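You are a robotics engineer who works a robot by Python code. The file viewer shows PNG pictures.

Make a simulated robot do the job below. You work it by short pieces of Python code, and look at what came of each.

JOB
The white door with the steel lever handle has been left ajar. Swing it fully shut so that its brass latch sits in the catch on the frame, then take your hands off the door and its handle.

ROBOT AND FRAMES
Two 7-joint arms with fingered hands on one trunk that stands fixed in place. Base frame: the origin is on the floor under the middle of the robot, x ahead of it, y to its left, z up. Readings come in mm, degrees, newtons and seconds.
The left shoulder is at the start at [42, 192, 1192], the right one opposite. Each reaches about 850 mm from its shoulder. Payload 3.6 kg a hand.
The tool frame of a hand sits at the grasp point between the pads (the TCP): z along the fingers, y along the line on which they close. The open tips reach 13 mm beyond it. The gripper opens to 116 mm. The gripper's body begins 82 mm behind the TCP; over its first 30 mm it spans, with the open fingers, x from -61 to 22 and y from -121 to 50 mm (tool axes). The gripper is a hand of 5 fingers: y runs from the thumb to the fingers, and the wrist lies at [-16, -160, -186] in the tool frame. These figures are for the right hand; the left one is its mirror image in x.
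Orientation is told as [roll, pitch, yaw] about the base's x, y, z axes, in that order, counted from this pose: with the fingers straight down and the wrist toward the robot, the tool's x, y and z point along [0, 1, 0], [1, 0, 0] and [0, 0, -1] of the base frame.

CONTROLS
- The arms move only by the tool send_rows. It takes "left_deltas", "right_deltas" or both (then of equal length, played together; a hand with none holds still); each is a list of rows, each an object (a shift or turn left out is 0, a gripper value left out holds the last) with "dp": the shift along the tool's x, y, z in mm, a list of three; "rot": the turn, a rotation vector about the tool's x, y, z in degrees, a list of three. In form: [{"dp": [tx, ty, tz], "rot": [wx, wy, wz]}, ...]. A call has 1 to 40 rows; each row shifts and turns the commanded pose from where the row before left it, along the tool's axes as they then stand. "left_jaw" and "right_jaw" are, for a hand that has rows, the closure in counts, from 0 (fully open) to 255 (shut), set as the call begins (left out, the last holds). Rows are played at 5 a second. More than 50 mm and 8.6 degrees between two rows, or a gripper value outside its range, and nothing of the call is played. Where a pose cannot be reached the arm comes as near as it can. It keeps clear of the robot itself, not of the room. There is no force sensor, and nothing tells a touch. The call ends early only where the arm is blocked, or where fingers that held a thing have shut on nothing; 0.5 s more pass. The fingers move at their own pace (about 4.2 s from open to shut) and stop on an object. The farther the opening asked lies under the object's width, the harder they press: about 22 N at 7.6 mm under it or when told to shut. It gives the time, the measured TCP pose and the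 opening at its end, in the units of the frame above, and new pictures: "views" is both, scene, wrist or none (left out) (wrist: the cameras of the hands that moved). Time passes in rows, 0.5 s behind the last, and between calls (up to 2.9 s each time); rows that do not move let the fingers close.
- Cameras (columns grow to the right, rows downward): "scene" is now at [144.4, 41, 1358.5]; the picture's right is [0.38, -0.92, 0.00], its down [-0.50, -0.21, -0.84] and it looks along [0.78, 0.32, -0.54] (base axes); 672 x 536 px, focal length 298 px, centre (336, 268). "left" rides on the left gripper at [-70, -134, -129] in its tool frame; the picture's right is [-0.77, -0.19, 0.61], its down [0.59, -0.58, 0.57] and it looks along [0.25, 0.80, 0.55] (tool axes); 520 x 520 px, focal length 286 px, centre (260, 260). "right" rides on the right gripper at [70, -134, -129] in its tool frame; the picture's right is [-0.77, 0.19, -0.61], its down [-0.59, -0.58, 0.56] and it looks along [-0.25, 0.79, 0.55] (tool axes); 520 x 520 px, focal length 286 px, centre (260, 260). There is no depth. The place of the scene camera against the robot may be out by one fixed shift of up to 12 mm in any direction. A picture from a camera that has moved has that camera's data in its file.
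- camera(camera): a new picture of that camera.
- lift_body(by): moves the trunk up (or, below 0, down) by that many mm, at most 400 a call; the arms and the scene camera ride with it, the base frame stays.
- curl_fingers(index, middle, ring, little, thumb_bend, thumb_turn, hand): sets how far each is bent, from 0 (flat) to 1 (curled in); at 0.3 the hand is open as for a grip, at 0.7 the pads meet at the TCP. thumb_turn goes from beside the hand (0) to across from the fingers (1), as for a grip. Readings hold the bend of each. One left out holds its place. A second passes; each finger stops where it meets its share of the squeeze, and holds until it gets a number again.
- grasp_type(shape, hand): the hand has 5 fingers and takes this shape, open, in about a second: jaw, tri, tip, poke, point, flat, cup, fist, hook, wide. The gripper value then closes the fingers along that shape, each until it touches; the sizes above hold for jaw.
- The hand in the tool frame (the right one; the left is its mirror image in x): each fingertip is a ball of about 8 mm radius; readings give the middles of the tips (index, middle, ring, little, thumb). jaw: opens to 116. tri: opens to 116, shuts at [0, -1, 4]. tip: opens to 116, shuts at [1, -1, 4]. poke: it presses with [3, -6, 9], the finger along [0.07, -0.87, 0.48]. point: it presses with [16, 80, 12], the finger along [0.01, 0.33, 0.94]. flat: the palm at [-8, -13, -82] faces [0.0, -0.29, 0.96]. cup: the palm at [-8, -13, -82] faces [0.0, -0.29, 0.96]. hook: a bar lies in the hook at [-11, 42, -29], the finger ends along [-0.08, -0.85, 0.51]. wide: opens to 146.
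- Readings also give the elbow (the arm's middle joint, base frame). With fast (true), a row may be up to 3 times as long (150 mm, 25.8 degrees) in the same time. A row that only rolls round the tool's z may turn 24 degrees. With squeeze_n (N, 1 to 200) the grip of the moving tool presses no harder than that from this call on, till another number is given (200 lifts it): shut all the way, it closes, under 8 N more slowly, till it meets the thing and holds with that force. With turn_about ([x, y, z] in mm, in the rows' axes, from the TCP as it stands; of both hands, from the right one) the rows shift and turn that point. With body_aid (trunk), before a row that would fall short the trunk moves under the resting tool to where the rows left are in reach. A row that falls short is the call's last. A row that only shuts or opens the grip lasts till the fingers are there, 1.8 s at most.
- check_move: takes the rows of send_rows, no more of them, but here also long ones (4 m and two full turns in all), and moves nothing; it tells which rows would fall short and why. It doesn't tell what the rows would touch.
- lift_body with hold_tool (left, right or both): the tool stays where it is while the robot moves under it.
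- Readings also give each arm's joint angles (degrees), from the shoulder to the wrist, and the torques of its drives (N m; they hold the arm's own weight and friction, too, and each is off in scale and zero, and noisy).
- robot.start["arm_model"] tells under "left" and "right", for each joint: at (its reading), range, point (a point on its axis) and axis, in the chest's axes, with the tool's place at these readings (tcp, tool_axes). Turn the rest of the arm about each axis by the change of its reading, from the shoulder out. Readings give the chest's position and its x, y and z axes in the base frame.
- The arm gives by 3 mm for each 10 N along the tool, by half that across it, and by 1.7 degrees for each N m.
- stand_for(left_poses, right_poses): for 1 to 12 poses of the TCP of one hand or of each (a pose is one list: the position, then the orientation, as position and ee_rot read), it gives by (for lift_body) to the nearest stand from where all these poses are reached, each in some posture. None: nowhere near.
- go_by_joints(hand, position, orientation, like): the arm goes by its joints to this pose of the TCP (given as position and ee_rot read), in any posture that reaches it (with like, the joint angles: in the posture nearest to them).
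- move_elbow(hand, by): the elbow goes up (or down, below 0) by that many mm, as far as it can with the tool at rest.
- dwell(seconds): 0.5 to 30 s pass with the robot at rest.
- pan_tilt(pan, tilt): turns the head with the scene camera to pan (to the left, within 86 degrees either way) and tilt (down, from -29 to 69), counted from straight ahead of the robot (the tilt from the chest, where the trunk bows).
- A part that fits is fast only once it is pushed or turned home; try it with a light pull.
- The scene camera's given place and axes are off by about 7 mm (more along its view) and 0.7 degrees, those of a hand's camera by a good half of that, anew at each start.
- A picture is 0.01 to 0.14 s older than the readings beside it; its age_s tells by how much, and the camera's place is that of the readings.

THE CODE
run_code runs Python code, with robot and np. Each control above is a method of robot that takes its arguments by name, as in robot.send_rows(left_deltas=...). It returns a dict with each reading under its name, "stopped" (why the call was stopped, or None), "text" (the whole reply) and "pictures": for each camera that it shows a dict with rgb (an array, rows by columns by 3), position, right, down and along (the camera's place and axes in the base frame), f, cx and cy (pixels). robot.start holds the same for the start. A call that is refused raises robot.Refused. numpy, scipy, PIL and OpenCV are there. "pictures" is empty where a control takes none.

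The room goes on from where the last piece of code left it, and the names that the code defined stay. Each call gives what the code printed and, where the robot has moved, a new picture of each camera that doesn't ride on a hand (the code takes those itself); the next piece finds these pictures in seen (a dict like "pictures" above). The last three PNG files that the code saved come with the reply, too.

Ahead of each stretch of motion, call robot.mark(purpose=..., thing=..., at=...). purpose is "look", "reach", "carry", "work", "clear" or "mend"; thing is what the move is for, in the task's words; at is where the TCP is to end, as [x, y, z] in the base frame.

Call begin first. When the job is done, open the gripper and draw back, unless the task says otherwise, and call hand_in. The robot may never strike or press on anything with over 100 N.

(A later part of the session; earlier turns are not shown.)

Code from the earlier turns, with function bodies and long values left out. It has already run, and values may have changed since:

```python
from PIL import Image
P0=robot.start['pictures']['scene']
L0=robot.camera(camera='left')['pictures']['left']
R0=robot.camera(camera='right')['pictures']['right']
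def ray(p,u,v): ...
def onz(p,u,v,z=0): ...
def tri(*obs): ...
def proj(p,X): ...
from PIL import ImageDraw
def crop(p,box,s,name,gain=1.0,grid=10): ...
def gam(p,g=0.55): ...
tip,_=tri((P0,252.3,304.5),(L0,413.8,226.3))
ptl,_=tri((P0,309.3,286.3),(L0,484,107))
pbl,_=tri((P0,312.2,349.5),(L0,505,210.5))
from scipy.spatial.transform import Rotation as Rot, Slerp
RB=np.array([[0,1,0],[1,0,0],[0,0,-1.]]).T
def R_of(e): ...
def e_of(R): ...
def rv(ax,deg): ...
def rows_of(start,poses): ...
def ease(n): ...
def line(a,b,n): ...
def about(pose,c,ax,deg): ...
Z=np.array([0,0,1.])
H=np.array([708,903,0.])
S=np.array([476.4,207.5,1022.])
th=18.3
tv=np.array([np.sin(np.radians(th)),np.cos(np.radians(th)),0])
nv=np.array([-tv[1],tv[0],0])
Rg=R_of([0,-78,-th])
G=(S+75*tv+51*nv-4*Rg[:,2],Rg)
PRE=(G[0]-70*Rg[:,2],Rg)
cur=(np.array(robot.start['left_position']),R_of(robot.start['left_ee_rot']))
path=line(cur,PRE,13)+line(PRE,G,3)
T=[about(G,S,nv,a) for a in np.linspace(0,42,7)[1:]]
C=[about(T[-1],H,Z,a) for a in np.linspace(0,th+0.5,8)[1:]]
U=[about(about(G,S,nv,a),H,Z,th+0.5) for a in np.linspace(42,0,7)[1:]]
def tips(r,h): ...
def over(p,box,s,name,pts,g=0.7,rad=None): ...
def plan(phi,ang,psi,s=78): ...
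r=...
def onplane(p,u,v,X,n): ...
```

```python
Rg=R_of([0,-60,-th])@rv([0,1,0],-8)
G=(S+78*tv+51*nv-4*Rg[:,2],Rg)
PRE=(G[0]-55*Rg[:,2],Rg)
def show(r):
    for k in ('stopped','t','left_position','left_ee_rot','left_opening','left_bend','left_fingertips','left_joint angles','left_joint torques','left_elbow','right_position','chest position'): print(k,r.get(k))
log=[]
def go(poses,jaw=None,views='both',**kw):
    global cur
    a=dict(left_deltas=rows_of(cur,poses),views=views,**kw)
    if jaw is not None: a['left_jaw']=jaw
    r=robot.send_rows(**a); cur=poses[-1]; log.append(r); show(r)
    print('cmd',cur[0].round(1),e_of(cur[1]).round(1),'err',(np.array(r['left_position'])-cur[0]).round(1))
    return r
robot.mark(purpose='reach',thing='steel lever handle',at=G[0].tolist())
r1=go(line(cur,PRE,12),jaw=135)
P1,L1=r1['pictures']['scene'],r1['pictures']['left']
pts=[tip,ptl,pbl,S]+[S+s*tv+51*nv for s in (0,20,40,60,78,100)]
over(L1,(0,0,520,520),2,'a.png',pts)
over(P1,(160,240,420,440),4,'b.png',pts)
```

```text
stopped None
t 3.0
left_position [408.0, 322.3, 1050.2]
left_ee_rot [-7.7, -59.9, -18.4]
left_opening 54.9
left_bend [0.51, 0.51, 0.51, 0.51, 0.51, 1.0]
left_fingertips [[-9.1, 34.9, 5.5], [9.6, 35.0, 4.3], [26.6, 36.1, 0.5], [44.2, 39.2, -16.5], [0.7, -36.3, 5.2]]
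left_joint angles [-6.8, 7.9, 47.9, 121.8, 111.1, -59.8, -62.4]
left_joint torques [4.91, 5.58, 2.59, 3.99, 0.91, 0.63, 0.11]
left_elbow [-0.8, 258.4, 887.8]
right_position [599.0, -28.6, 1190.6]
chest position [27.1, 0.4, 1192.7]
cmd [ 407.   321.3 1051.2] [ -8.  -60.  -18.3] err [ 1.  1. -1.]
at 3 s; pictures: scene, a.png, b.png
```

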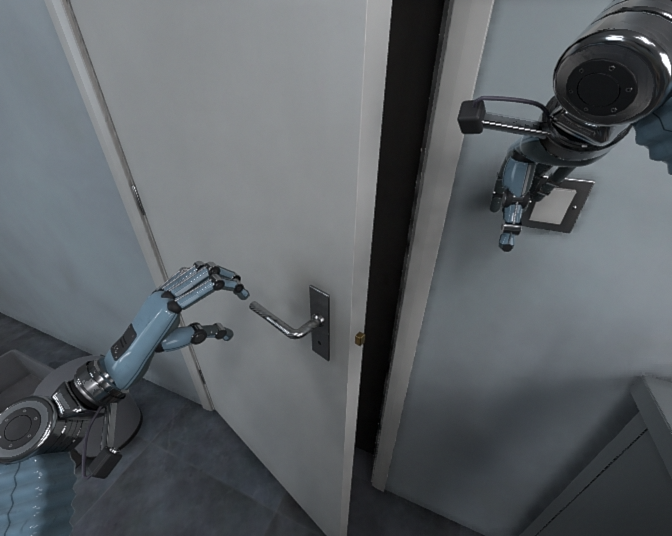

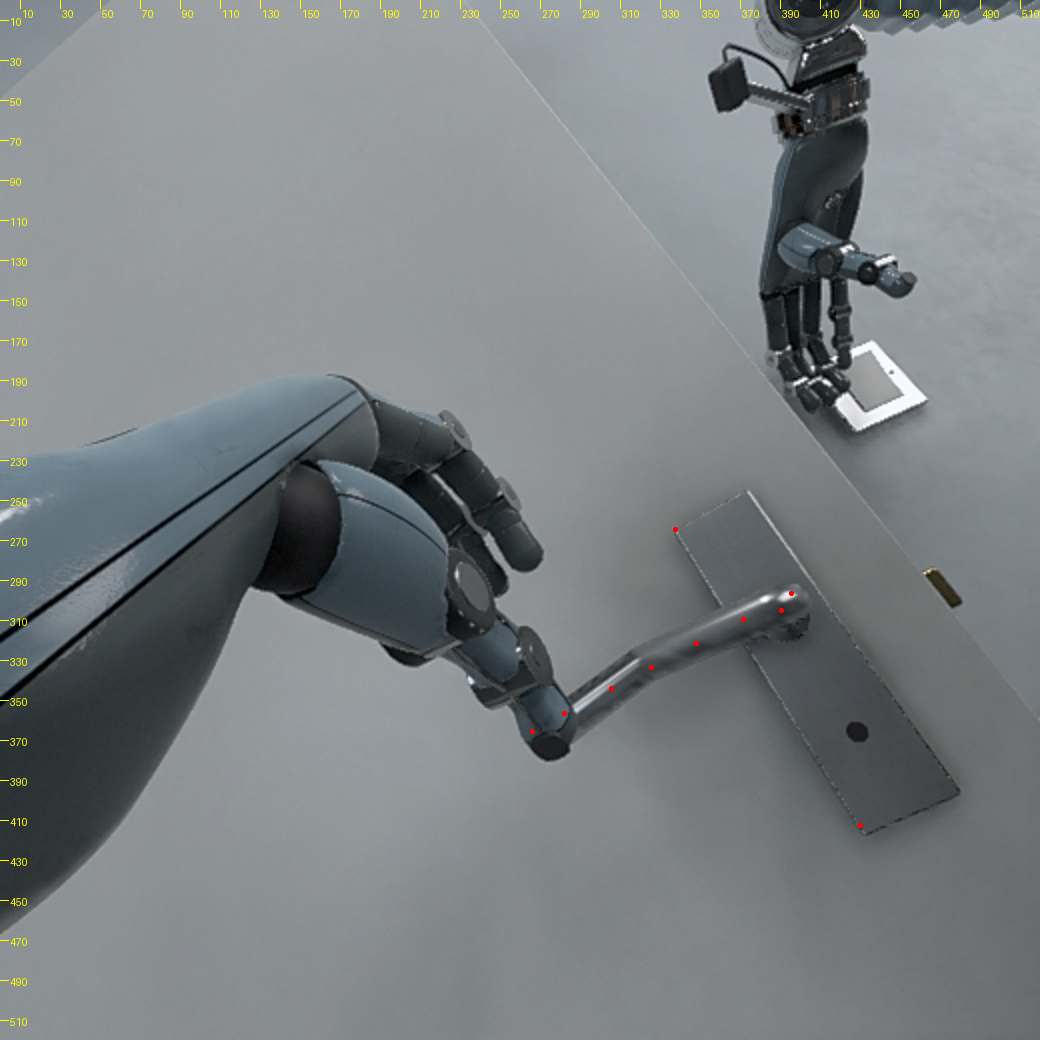

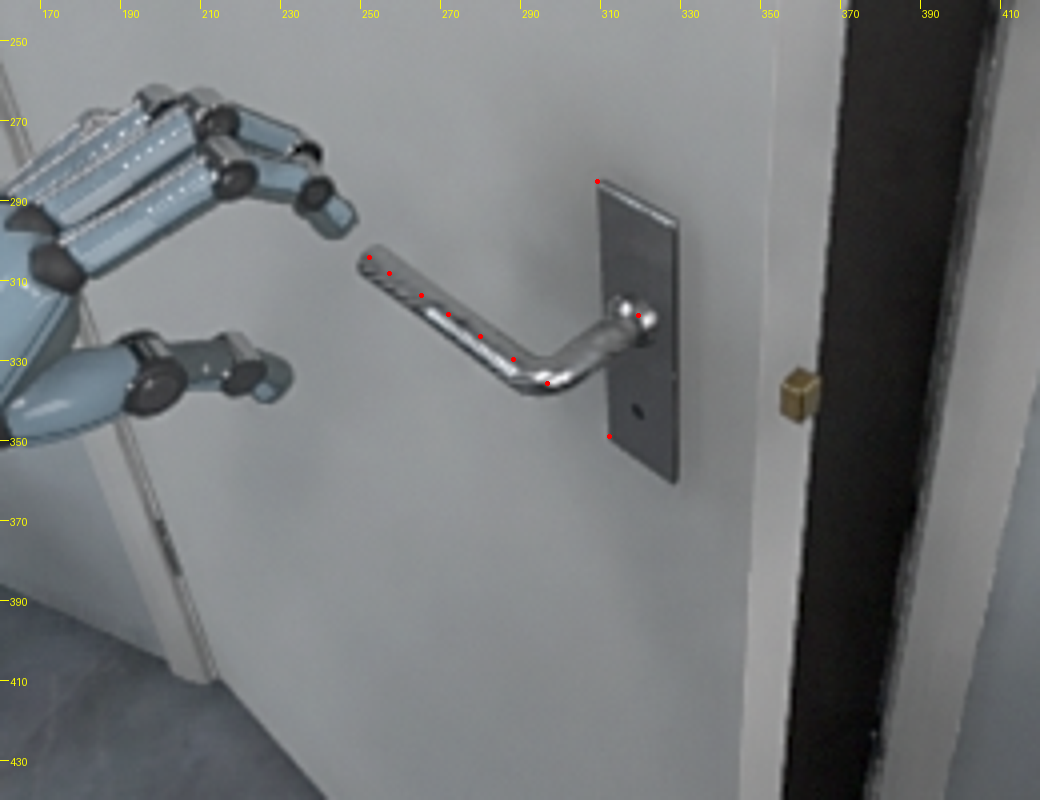

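```python
L1=robot.camera(camera='left')['pictures']['left']
c_tl=tri((P0,309.3,286.3),(L0,484,107),(L1,337,264.5));c_bl=tri((P0,312.2,349.5),(L0,505,210.5),(L1,432,416.5))
c_tr=tri((P0,328.6,296.5),(L1,374.5,245.5));c_br=tri((P0,328.6,361.3),(L1,480,396))
for c in (c_tl,c_tr,c_bl,c_br): print(c)
print('keyhole',tri((P0,319.4,342.8),(L1,428.5,366)))
print('rose',tri((P0,319,320),(L1,391.5,308)))
print('kink',tri((P0,269,317.5),(L0,471,200.5),(L1,322,332)))
print('latch top front outer',tri((P0,360.3,338.5),(L1,467,283.5)),'bottom',tri((P0,360.3,346),(L1,481,301)))
# switch corners
print('switch',tri((P0,594.5,181),(L1,436.5,170)),tri((P0,570.5,233),(L1,464,199.5)))
# vertical edges
def vplane(p,uvs):
    return [np.degrees(np.arctan2(*ray(p,*uv)[1][[1,0]])).round(2) for uv in uvs]
print('frame outer P0',vplane(P0,[(494,0),(449,200),(414,360),(385,491)]),'R0',vplane(R0,[(355,0),(200,212),(23,447)]))
print('frame inner P0',vplane(P0,[(454,0),(417.5,200),(393,360),(372,484)]),'R0',vplane(R0,[(254,0),(139,200),(8,441)]))
over(L1,(260,230,500,430),5,'a.png',[S+s*tv+51*nv for s in (0,20,40,60,78,100)])
```

```text
(array([ 483.45801349,  227.24765508, 1080.15324015]), [1.4, 1.2, 0.4])
(array([ 471.48482699,  188.70984908, 1078.3460945 ]), [0.3, 0.3])
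(array([483.53892266, 228.16201328, 933.25692607]), [0.9, 1.5, 1.0])
(array([471.09944108, 190.55726795, 931.70635453]), [0.3, 0.3])
keyhole (array([476.21169953, 209.9639628 , 965.37585321]), [0.2, 0.2])
rose (array([ 475.92150949,  208.71217702, 1019.51086237]), [0.0, 0.0])
kink (array([ 445.14376461,  283.22775212, 1025.60682681]), [1.7, 2.0, 1.3])
latch top front outer (array([ 472.78273452,  135.17293682, 1009.11423371]), [0.4, 0.4]) bottom (array([474.00712945, 134.67348638, 990.92054595]), [0.3, 0.3])
switch (array([ 687.70161129, -139.90952224, 1232.89796172]), [0.8, 0.8]) (array([ 686.53748889, -139.11316823, 1150.88738525]), [1.8, 1.8])
frame outer P0 [np.float64(0.69), np.float64(1.03), np.float64(1.31), np.float64(1.95)] R0 [np.float64(1.43), np.float64(0.91), np.float64(0.91)]
frame inner P0 [np.float64(5.86), np.float64(6.66), np.float64(6.68), np.float64(7.5)] R0 [np.float64(13.1), np.float64(13.59), np.float64(12.11)]
at 3 s; pictures: a.png
```

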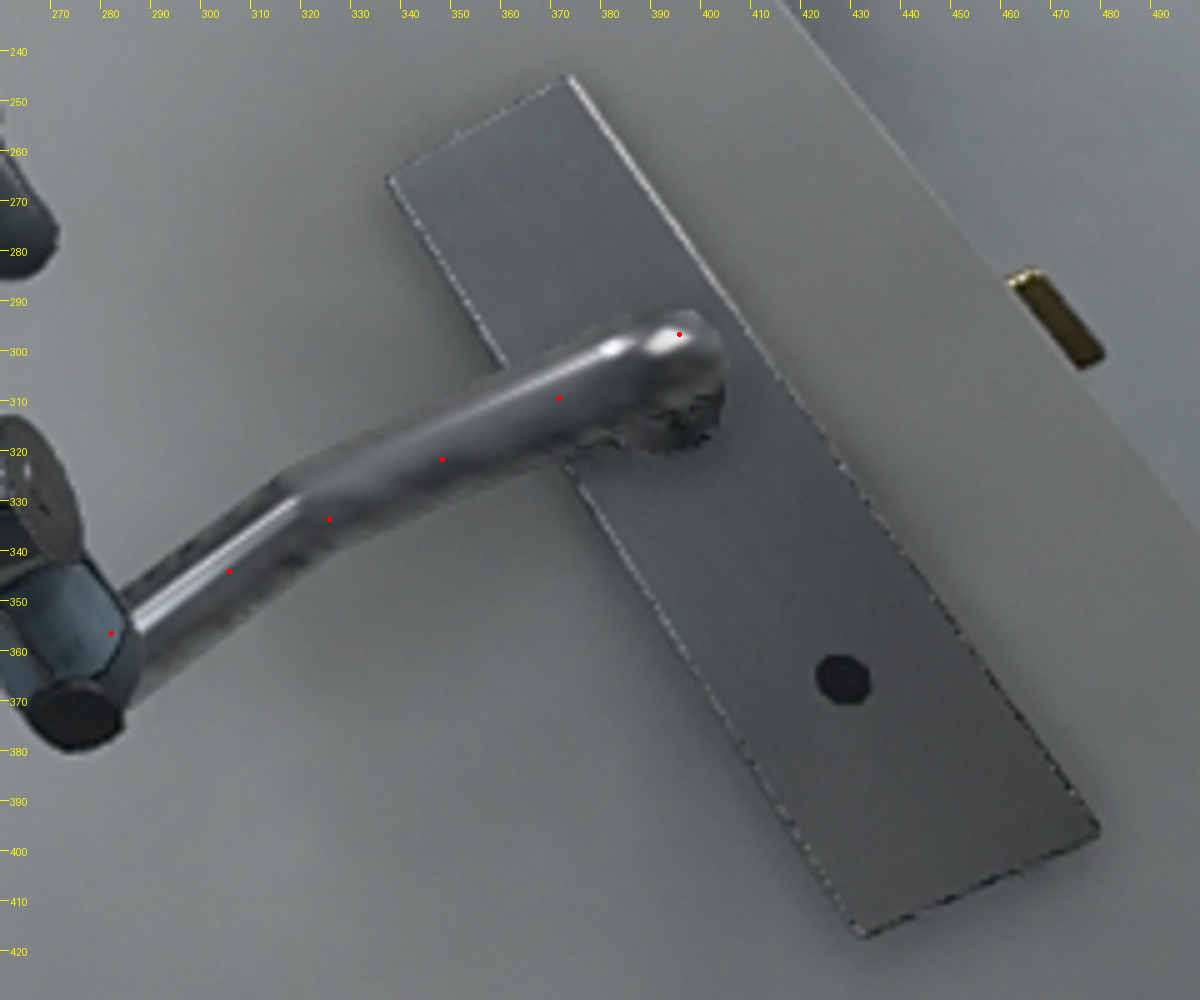

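```python
S=np.array([477,208.7,1019.7]); H=np.array([698,903,0.]); th=17.8
tv=np.array([np.sin(np.radians(th)),np.cos(np.radians(th)),0]); nv=np.array([-tv[1],tv[0],0])
B=S+80*tv+52.5*nv+3.2*Z
G=(B-3.5*Rg[:,2],Rg)
robot.mark(purpose='reach',thing='steel lever handle',at=G[0].tolist())
r2=go(line(cur,G,4),jaw=185)
P2=robot.camera(camera='scene')['pictures']['scene'];L2=robot.camera(camera='left')['pictures']['left']
pts=[B,B+20*tv,B-19*tv+2*Z,S]
over(L2,(180,200,460,420),4,'a.png',pts+list(tips(r2,'left')))
over(P2,(220,270,380,380),7,'b.png',pts+list(tips(r2,'left')))
```

```text
stopped None
t 4.3
left_position [448.5, 302.5, 1022.2]
left_ee_rot [-7.8, -59.9, -18.5]
left_opening 30.7
left_bend [0.59, 0.6, 0.59, 0.59, 0.59, 1.0]
left_fingertips [[-8.5, 23.1, 4.4], [10.0, 23.3, 4.6], [27.2, 24.1, -0.4], [44.3, 28.3, -15.7], [-0.1, -24.2, 4.5]]
left_joint angles [-8.1, 12.6, 35.2, 116.5, 114.7, -48.9, -72.1]
left_joint torques [4.88, 5.74, 3.04, 4.85, 0.72, 0.33, 0.18]
left_elbow [-2.4, 276.8, 894.0]
right_position [599.0, -28.7, 1190.7]
chest position [27.1, 0.3, 1192.7]
cmd [ 448.8  302.3 1024.6] [ -8.  -60.  -18.3] err [-0.3  0.2 -2.4]
at 4 s; pictures: scene, a.png, b.png
```

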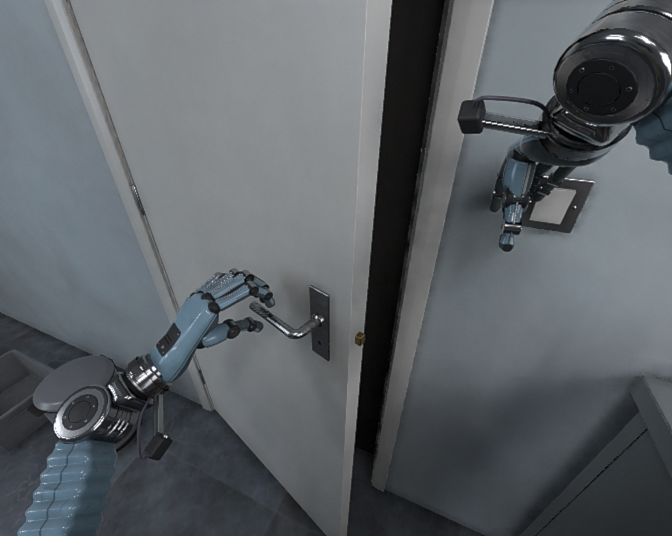

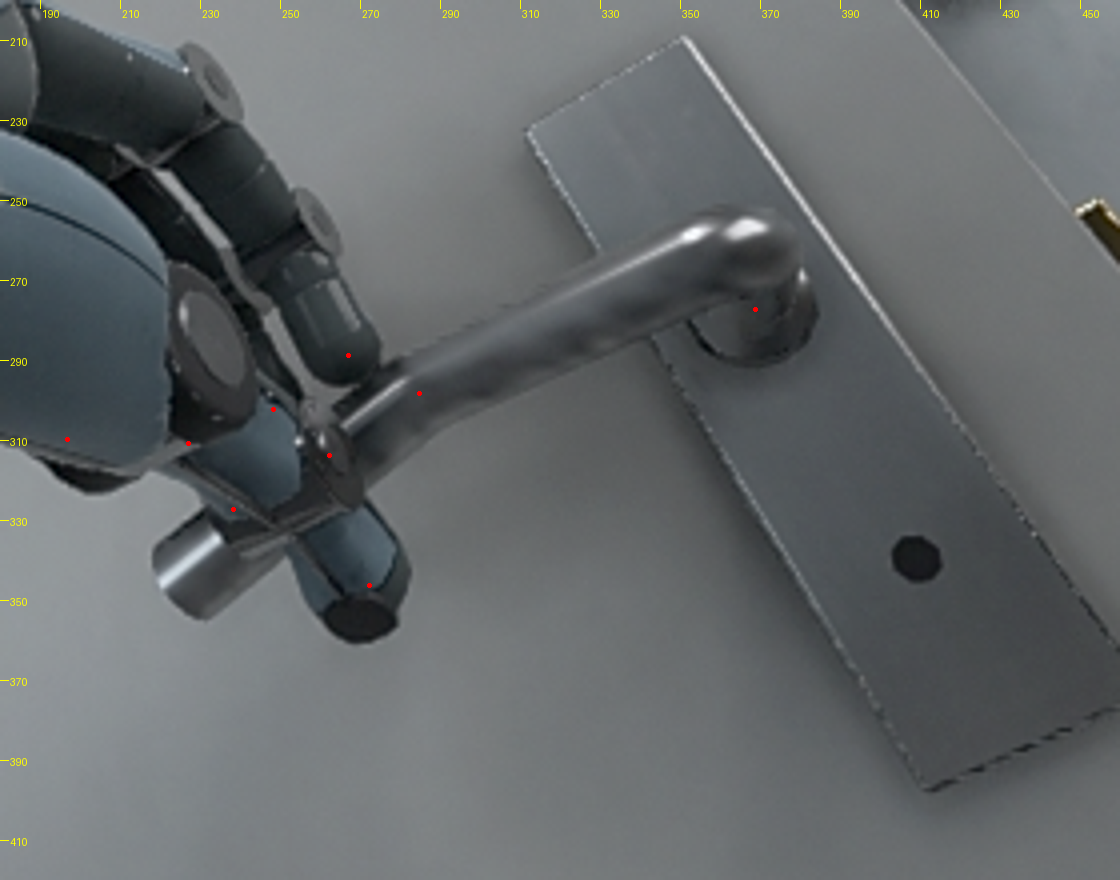

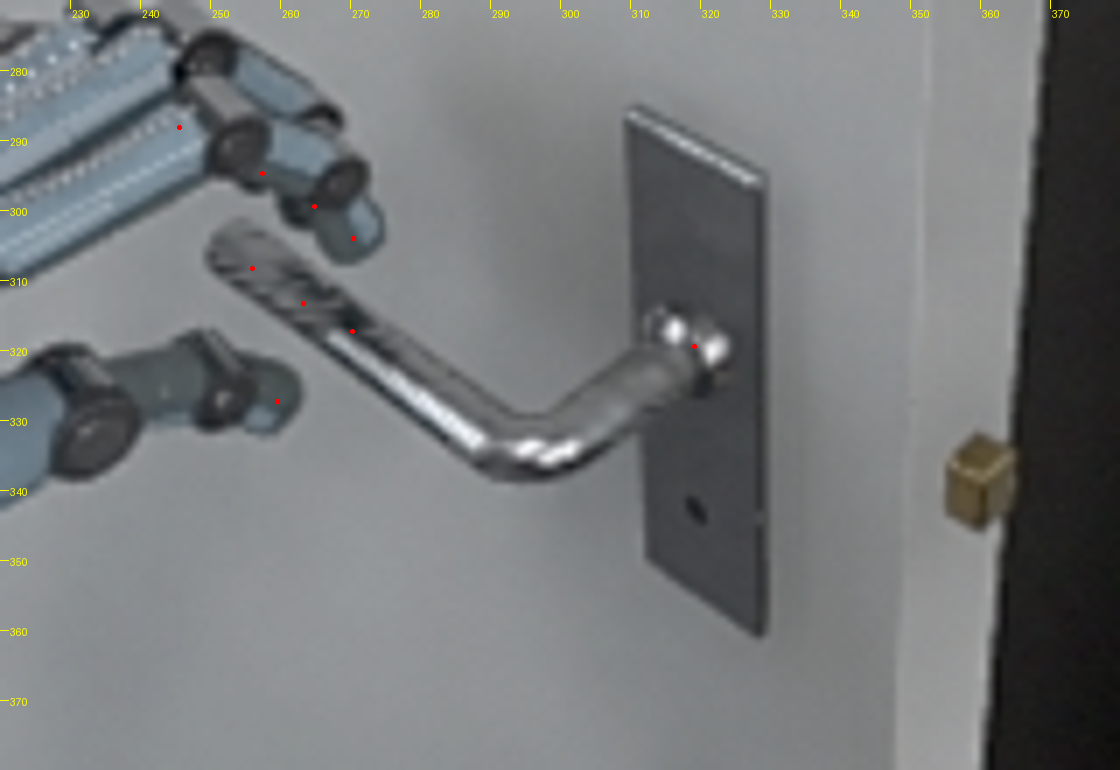

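```python
r3=go([cur],jaw=255)
def look(r,boxP=(220,270,380,380),s=7):
    P=robot.camera(camera='scene')['pictures']['scene'];L=robot.camera(camera='left')['pictures']['left']
    over(L,(160,140,520,460),3,'a.png',list(tips(r,'left')))
    over(P,boxP,s,'b.png',list(tips(r,'left')))
    return P,L
P3,L3=look(r3)
```

```text
stopped None
t 5.8
left_position [448.2, 302.9, 1022.7]
left_ee_rot [-7.9, -59.9, -18.4]
left_opening 10.7
left_bend [0.66, 0.66, 0.69, 0.7, 0.67, 1.0]
left_fingertips [[-8.4, 13.8, 3.5], [10.7, 12.6, 3.3], [26.3, 11.5, -1.2], [44.0, 12.1, -16.3], [0.3, -13.2, 3.9]]
left_joint angles [-8.1, 12.7, 35.3, 116.6, 114.6, -48.9, -71.9]
left_joint torques [5.21, 6.07, 2.68, 4.21, 0.56, 0.37, 0.04]
left_elbow [-3.3, 277.9, 893.2]
right_position [598.9, -28.7, 1190.6]
chest position [27.1, 0.2, 1192.7]
cmd [ 448.8  302.3 1024.6] [ -8.  -60.  -18.3] err [-0.6  0.6 -1.9]
at 6 s; pictures: scene, a.png, b.png
```

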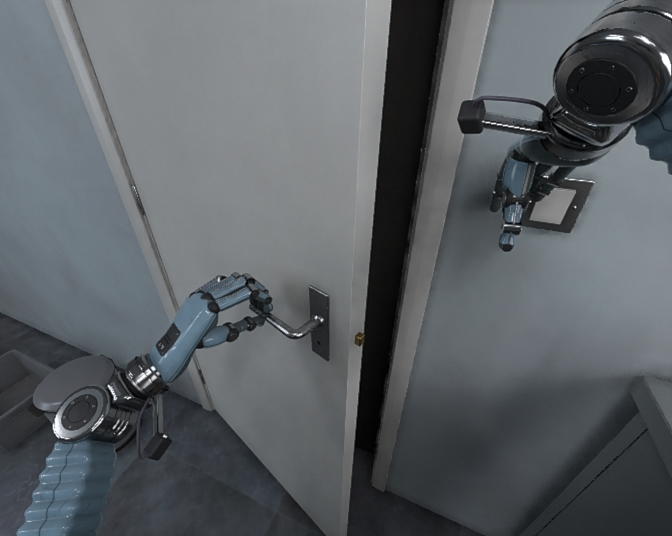

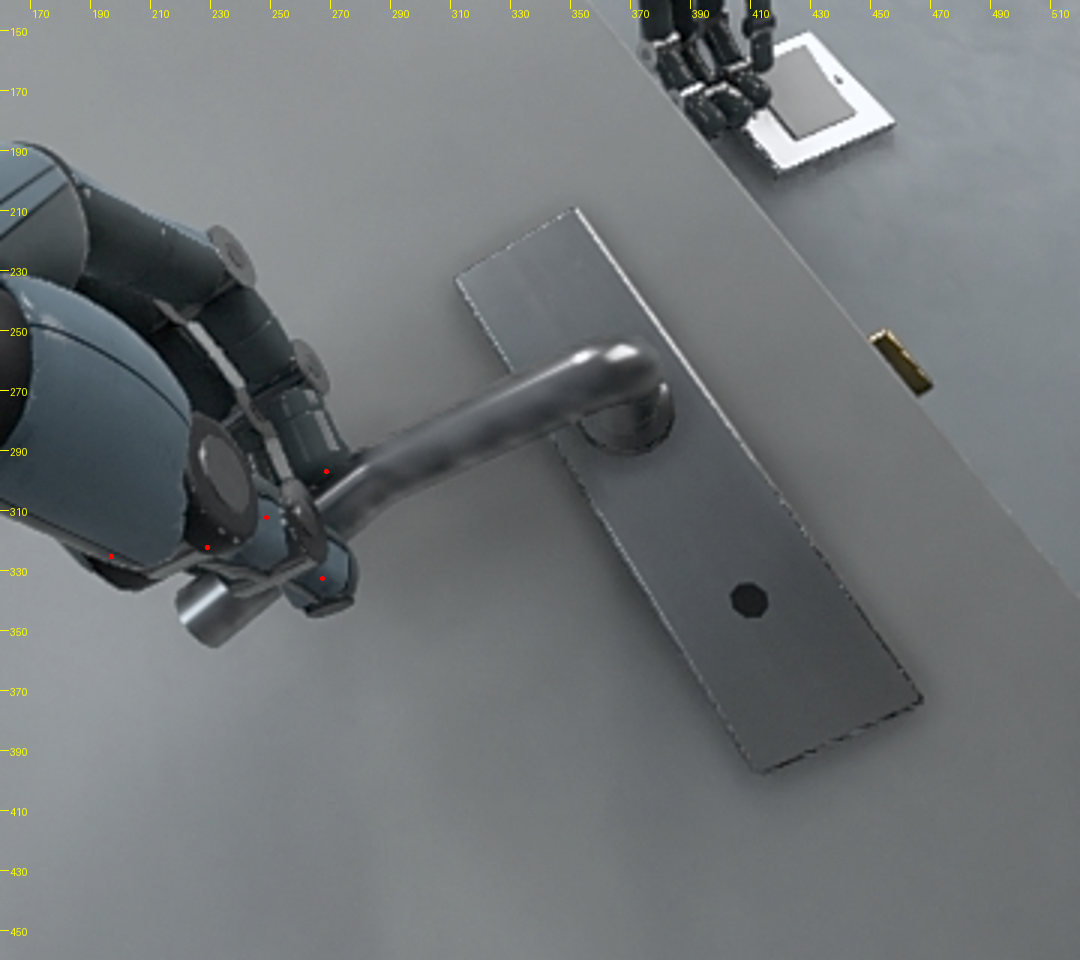

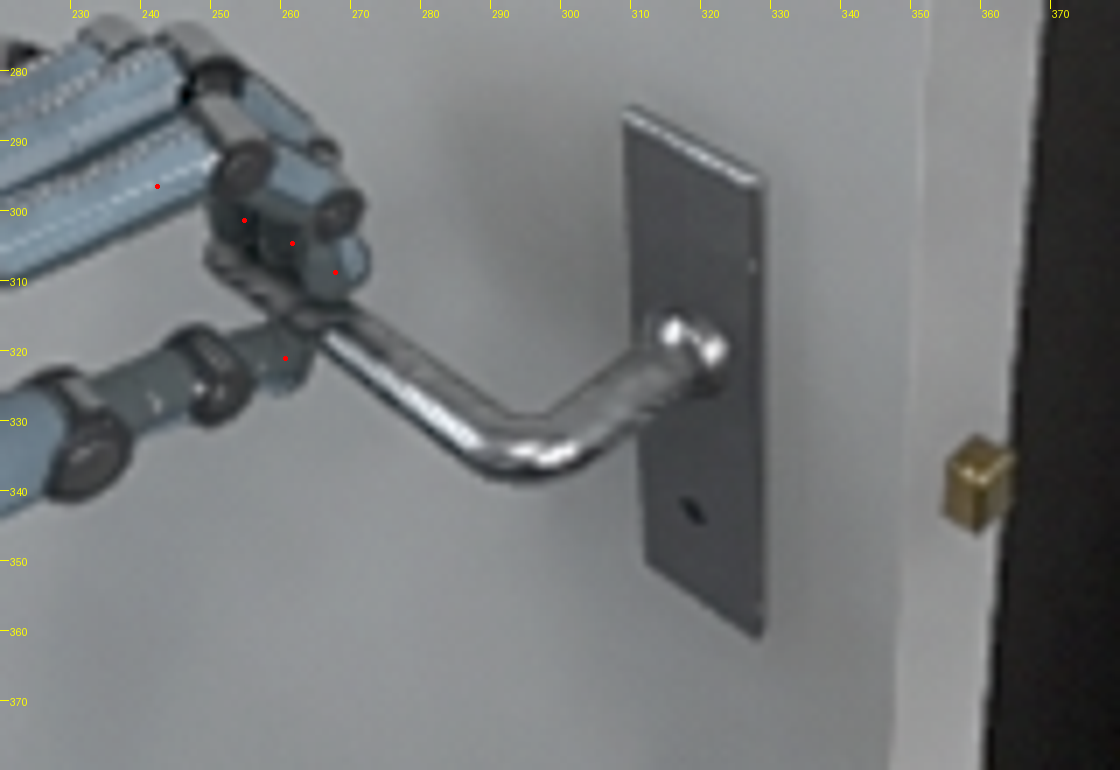

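```python
G=(np.array([448.3,302.7,1022.6]),Rg); cur=G
def hp(a,d): return about(about(G,S,nv,a),H,Z,d)
T=[hp(30*t,0) for t in ease(7)]
chk=T+[hp(38,0),hp(44,0)]+[hp(44,d) for d in np.linspace(0,18.5,10)[1:]]
print(robot.check_move(left_deltas=rows_of(cur,chk))['text'])
robot.mark(purpose='work',thing='steel lever handle',at=T[-1][0].tolist())
r4=go(T)
P4,L4=look(r4,(220,280,380,400))
```

```text
every row is in reach
left fingertips at the last pose, as now bent (base frame): [[661.0, 234.0, 981.0], [663.0, 246.0, 966.0], [660.0, 259.0, 954.0], [649.0, 277.0, 946.0], [649.0, 224.0, 957.0]]
stopped None
t 7.6
left_position [446.9, 294.4, 984.7]
left_ee_rot [-57.8, -48.7, 23.4]
left_opening 9.3
left_bend [0.66, 0.67, 0.69, 0.71, 0.66, 1.0]
left_fingertips [[-7.5, 14.1, 5.1], [8.9, 12.0, 5.0], [26.3, 10.2, -0.2], [42.9, 6.6, -15.4], [0.4, -14.5, 3.3]]
left_joint angles [-15.4, 12.1, 23.9, 113.7, 129.4, -34.3, -65.0]
left_joint torques [1.59, 5.48, 2.39, 4.43, -0.02, -0.64, 0.06]
left_elbow [-43.0, 268.2, 899.8]
right_position [598.9, -28.6, 1190.5]
chest position [26.9, 0.2, 1192.8]
cmd [445.4 293.8 981.8] [-57.4 -48.8  22.8] err [1.5 0.6 2.9]
at 8 s; pictures: scene, a.png, b.png
```

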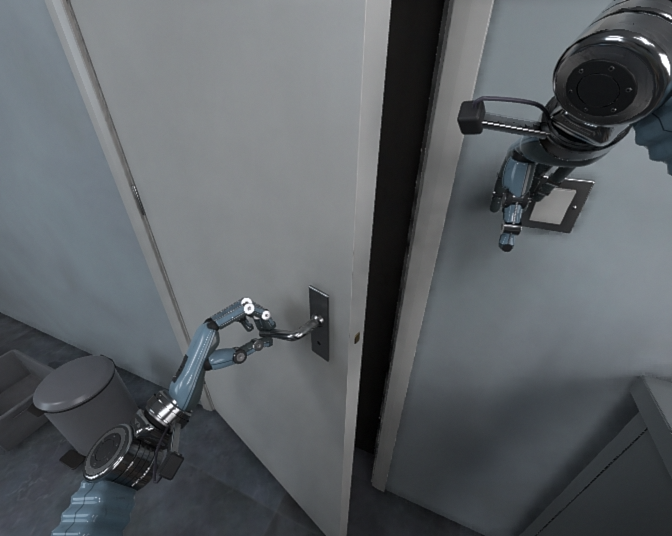

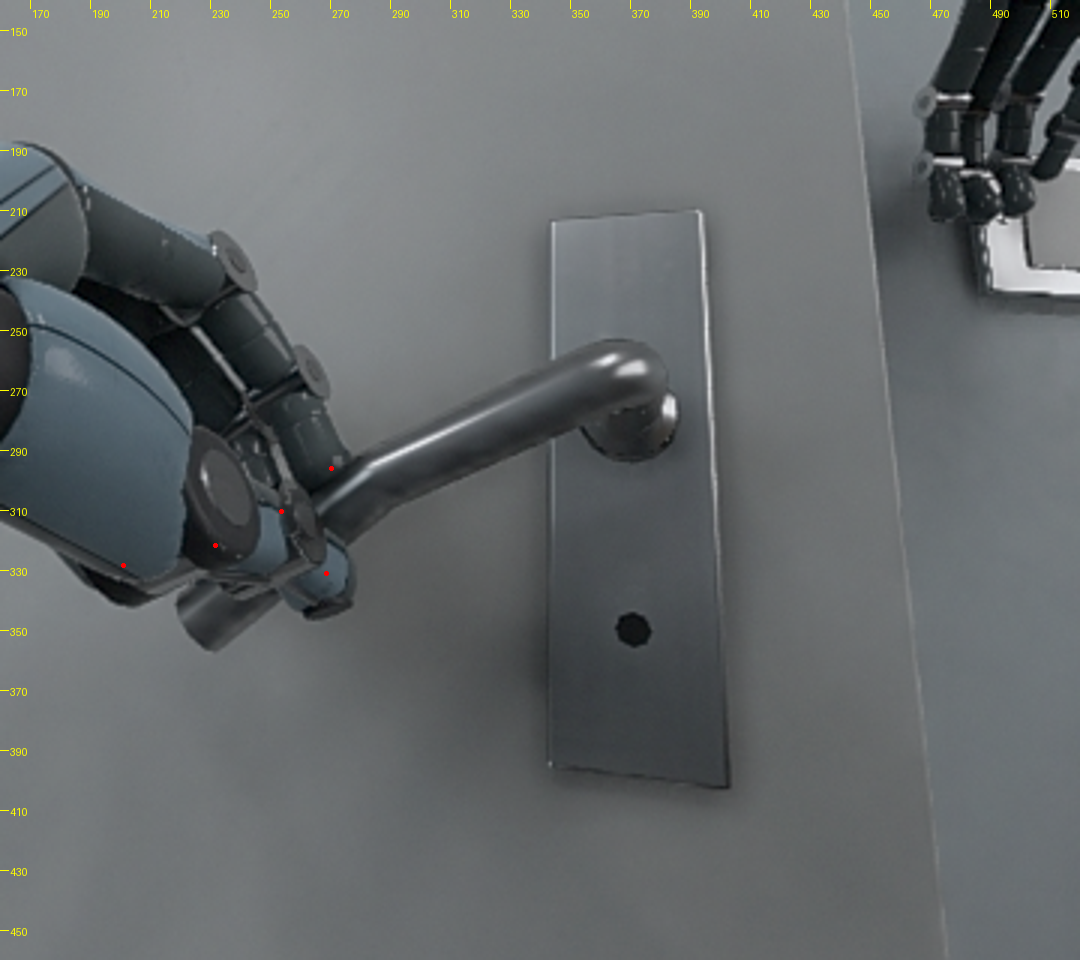

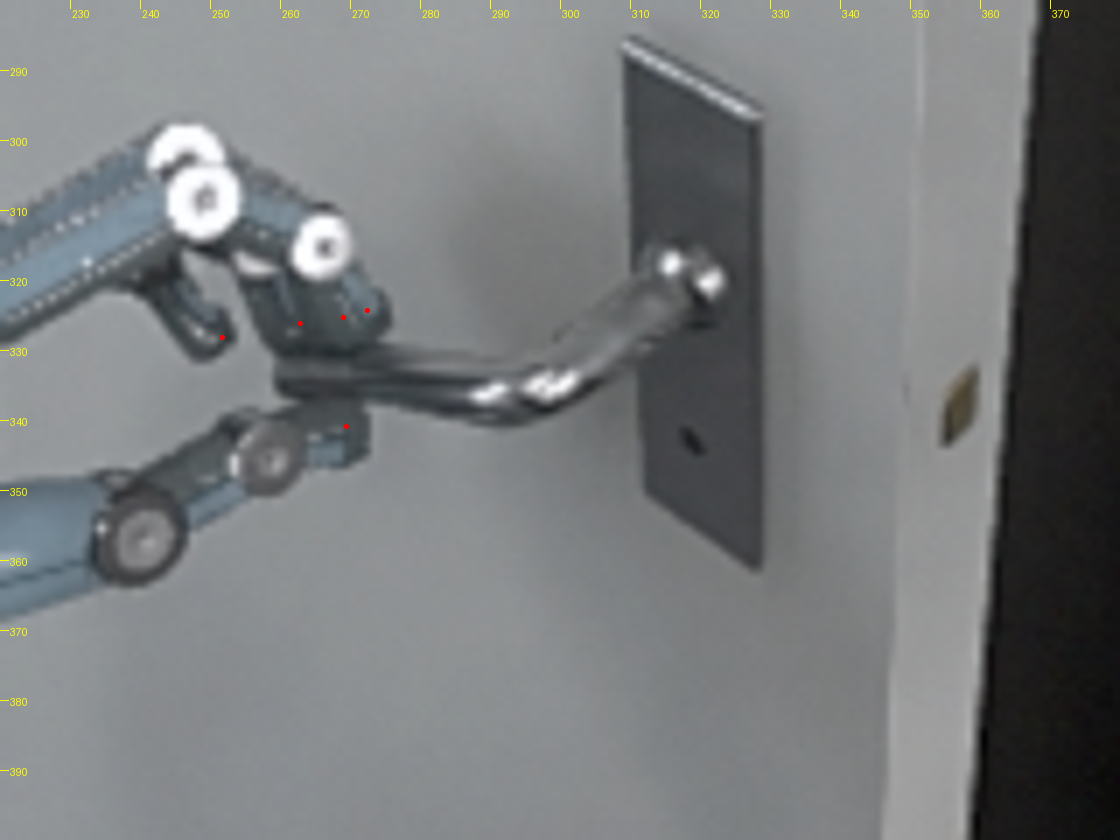

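```python
n=12; u=np.arange(1,n+1)/n; sm=3*u*u-2*u**3
C=[hp(30+1.5*t,15*t) for t in sm]
robot.mark(purpose='work',thing='white door',at=hp(31.5,17.5)[0].tolist())
r5=go(C)
P5,L5=look(r5,(280,200,440,340))
over(L5,(0,0,520,520),2,'a.png',[])
R5=robot.camera(camera='right')['pictures']['right']; over(R5,(0,0,520,520),2,'c.png',[])
```

```text
stopped None
t 10.4
left_position [610.7, 247.8, 981.6]
left_ee_rot [-59.1, -47.8, 38.7]
left_opening 9.3
left_bend [0.67, 0.67, 0.69, 0.71, 0.66, 1.0]
left_fingertips [[-7.5, 14.1, 5.1], [8.9, 12.0, 5.0], [26.3, 10.2, -0.2], [42.9, 6.6, -15.4], [0.4, -14.5, 3.3]]
left_joint angles [9.0, 0.8, 16.7, 99.7, 115.2, -13.3, -74.7]
left_joint torques [10.84, 1.47, 0.57, 4.11, -0.14, -0.75, 0.0]
left_elbow [98.5, 203.5, 881.6]
right_position [598.7, -28.5, 1190.7]
chest position [26.8, 0.2, 1192.6]
cmd [611.7 248.2 980. ] [-59.  -47.8  39.1] err [-1.  -0.4  1.6]
at 10 s; pictures: scene, b.png, a.png, c.png
```

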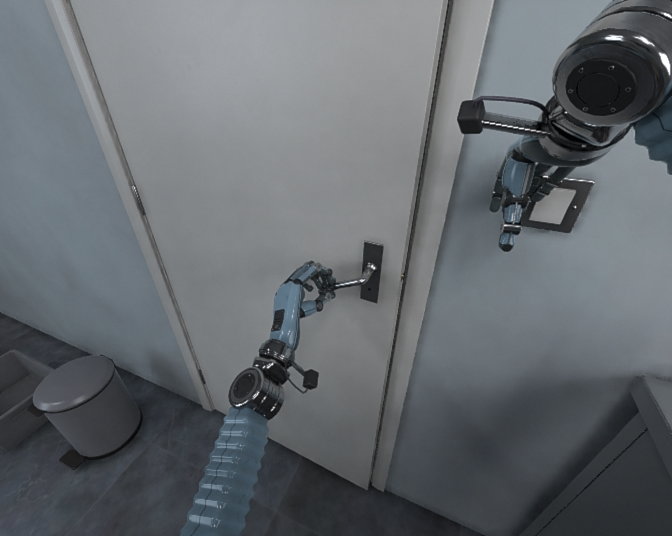

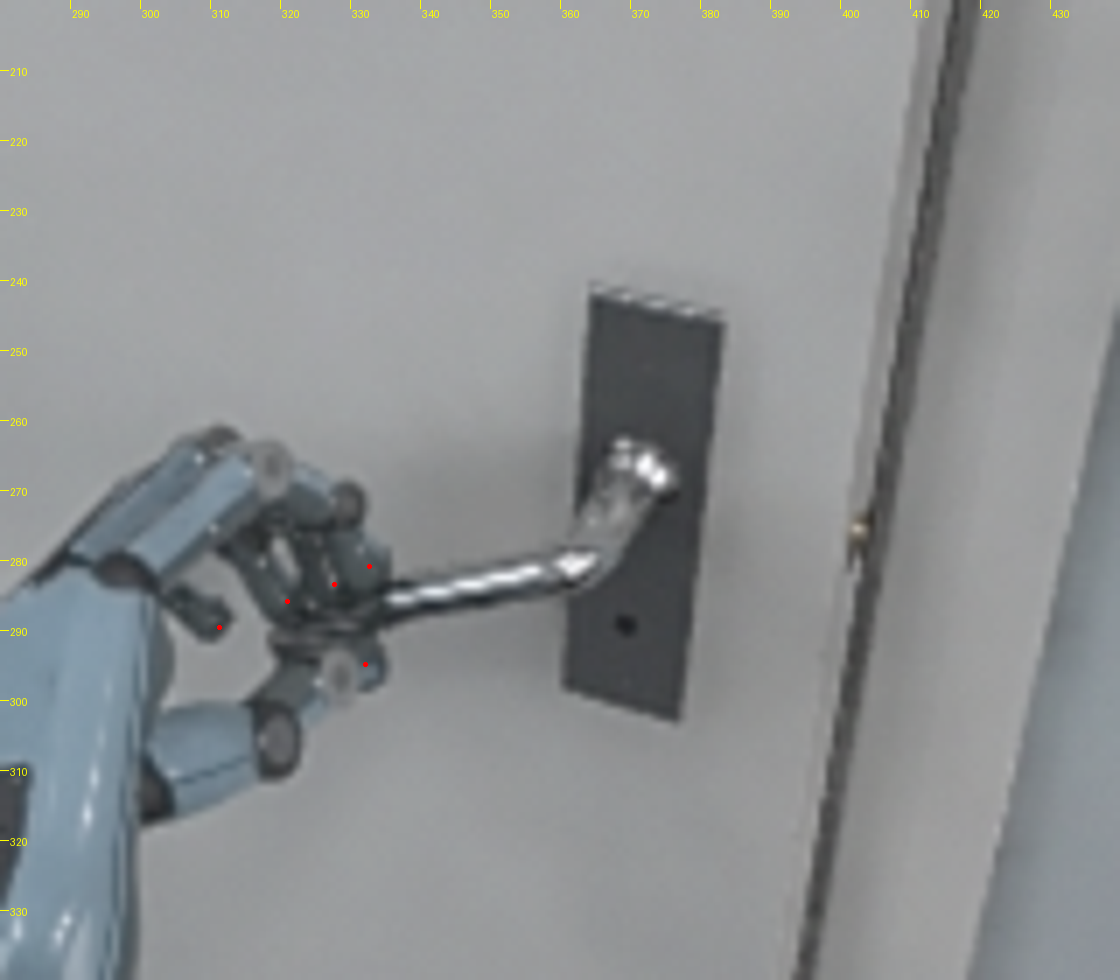

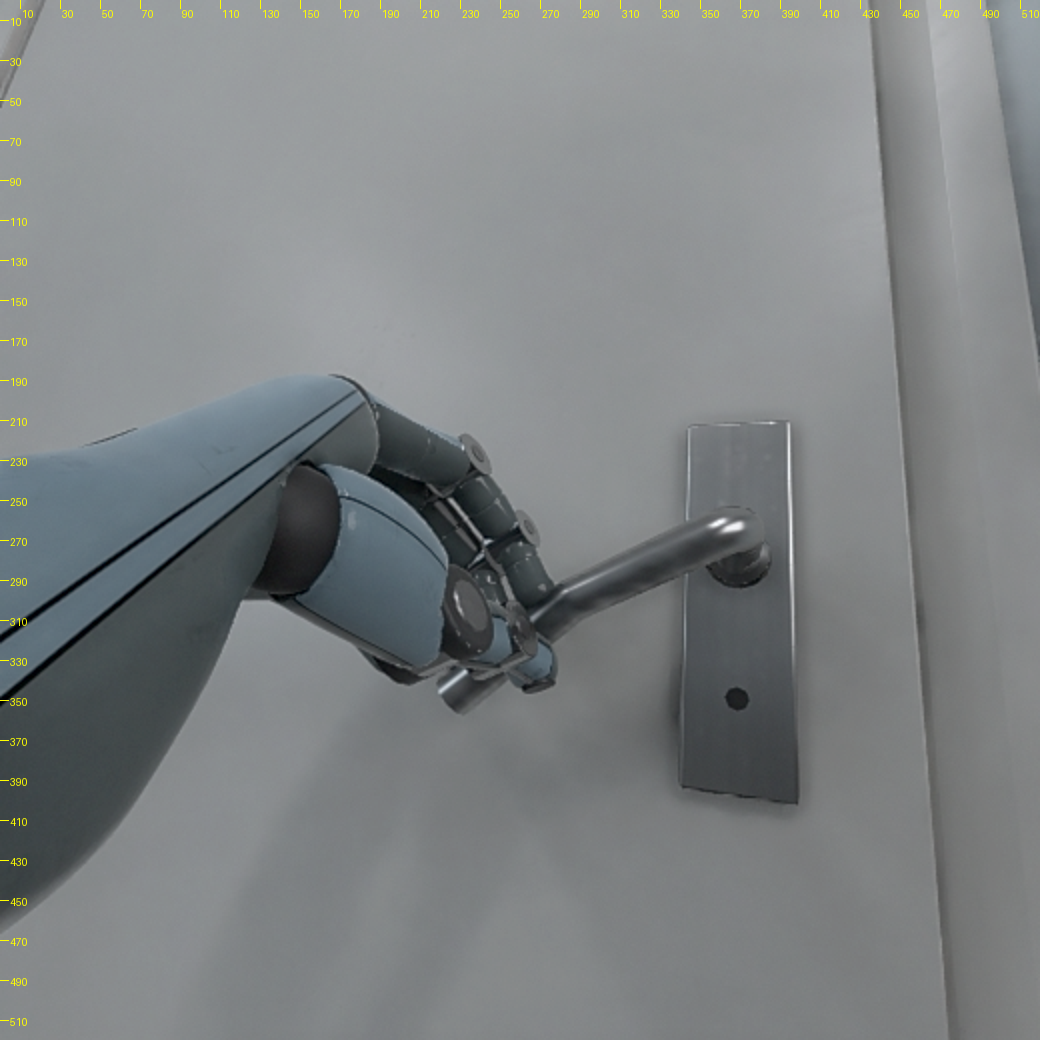

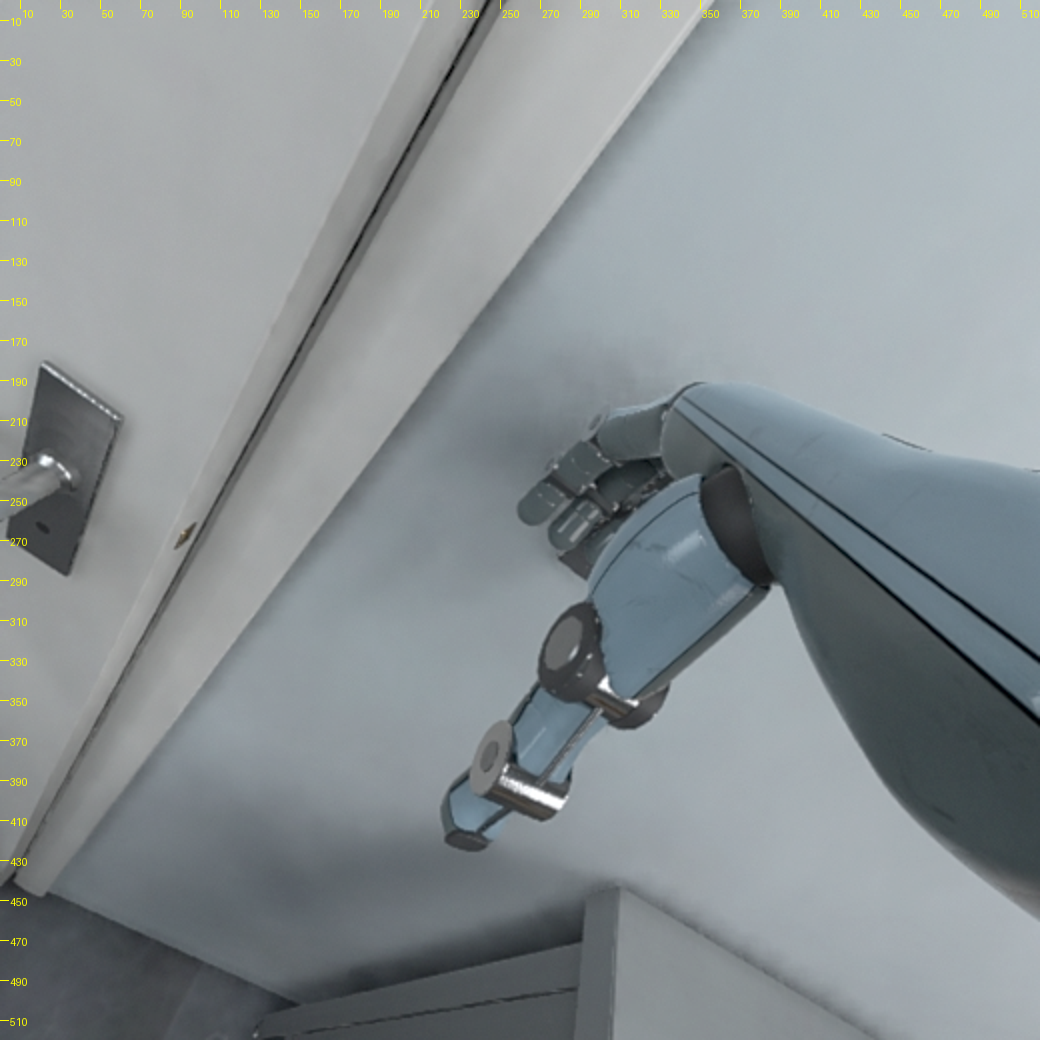

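```python
from scipy.ndimage import gaussian_filter, map_coordinates
def edge(p,a,b,w=4,n=30,sign=None):
    g=gaussian_filter(p['rgb'].astype(float).mean(2),0.7); a=np.array(a,float);b=np.array(b,float)
    d=(b-a)/np.linalg.norm(b-a); nn=np.array([-d[1],d[0]]); out=[]
    o=np.arange(-w,w+.01,.1)
    for t in np.linspace(0,1,n):
        c=a+(b-a)*t; q=c[None]+o[:,None]*nn
        v=map_coordinates(g,[q[:,1]-.5,q[:,0]-.5],order=3,mode='nearest'); gr=np.gradient(v)
        i=np.argmax(abs(gr) if sign is None else sign*gr); out.append(q[i])
    return np.array(out)
def fl(p,uv,z):
    X=np.array([onz(p,*q,z) for q in uv]); k=np.polyfit(X[:,1],X[:,0],1); res=X[:,0]-np.polyval(k,X[:,1]); m=abs(res)<2*res.std(); k=np.polyfit(X[m,1],X[m,0],1)
    return np.degrees(np.arctan(k[0])).round(2),np.polyval(k,[110,903]).round(1),res[m].std().round(2)
wall=np.vstack([edge(P0,(130,372),(198,403)),edge(P0,(390,491),(475,530))])
print('wall',fl(P0,wall,0))
print('door0',fl(P0,edge(P0,(218,413),(322,530)),8))
print('door5',fl(P5,np.vstack([edge(P5,(216,410),(222,413),n=6),edge(P5,(272,439),(364,487))]),8))
print('plate',tri((P5,364.2,241.8),(L5,344,212),(R5,21,182)),tri((P5,383.3,246),(L5,395,210.5),(R5,60,210)),tri((P5,377,303),(L5,399,402),(R5,33,288)))
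def hline(p,uv):
    o,d=ray(p,*uv); return o[:2],d[:2]/np.linalg.norm(d[:2])
def x2(*ls):
    A=np.zeros((2,2));b=np.zeros(2)
    for o,d in ls: M=np.eye(2)-np.outer(d,d);A+=M;b+=M@o
    return np.linalg.solve(A,b)
print('door edge',x2(hline(P5,(402,266)),hline(L5,(454.5,270)),hline(R5,(110,214))))
print('casing outer',x2(hline(P5,(449,200)),hline(L5,(507,100)),hline(R5,(200,212))))
print('casing mid',x2(hline(L5,(473,100)),hline(R5,(240,92))))
over(P5,(330,440,420,520),10,'a.png',[])
over(R5,(50,200,170,320),8,'b.png',[])
print(robot.check_move(left_deltas=rows_of(cur,[hp(31.5,d) for d in (16,17,18,19)]+[hp(a,18.5) for a in (25,18,12,6,0)]))['text'])
```

```text
wall (np.float64(0.21), array([694.9, 697.9]), np.float64(0.38))
door0 (np.float64(18.07), array([443.5, 702.1]), np.float64(0.19))
door5 (np.float64(3.09), array([660.9, 703.7]), np.float64(0.26))
plate (array([ 668.94865884,  191.6629841 , 1079.43634753]), [4.9, 4.0, 6.5]) (array([ 667.1846233 ,  150.9511041 , 1079.21380507]), [5.2, 2.7, 5.5]) (array([671.78601419, 152.77637363, 928.11472841]), [5.3, 1.9, 4.4])
door edge [674.65966304 110.01438945]
casing outer [695.52186917  47.25596381]
casing mid [699.86877072  72.62663893]
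every row is in reach
left fingertips at the last pose, as now bent (base frame): [[662.0, 245.0, 1033.0], [663.0, 262.0, 1031.0], [660.0, 281.0, 1030.0], [647.0, 299.0, 1035.0], [649.0, 253.0, 1010.0]]
at 10 s; pictures: scene, a.png, b.png
```

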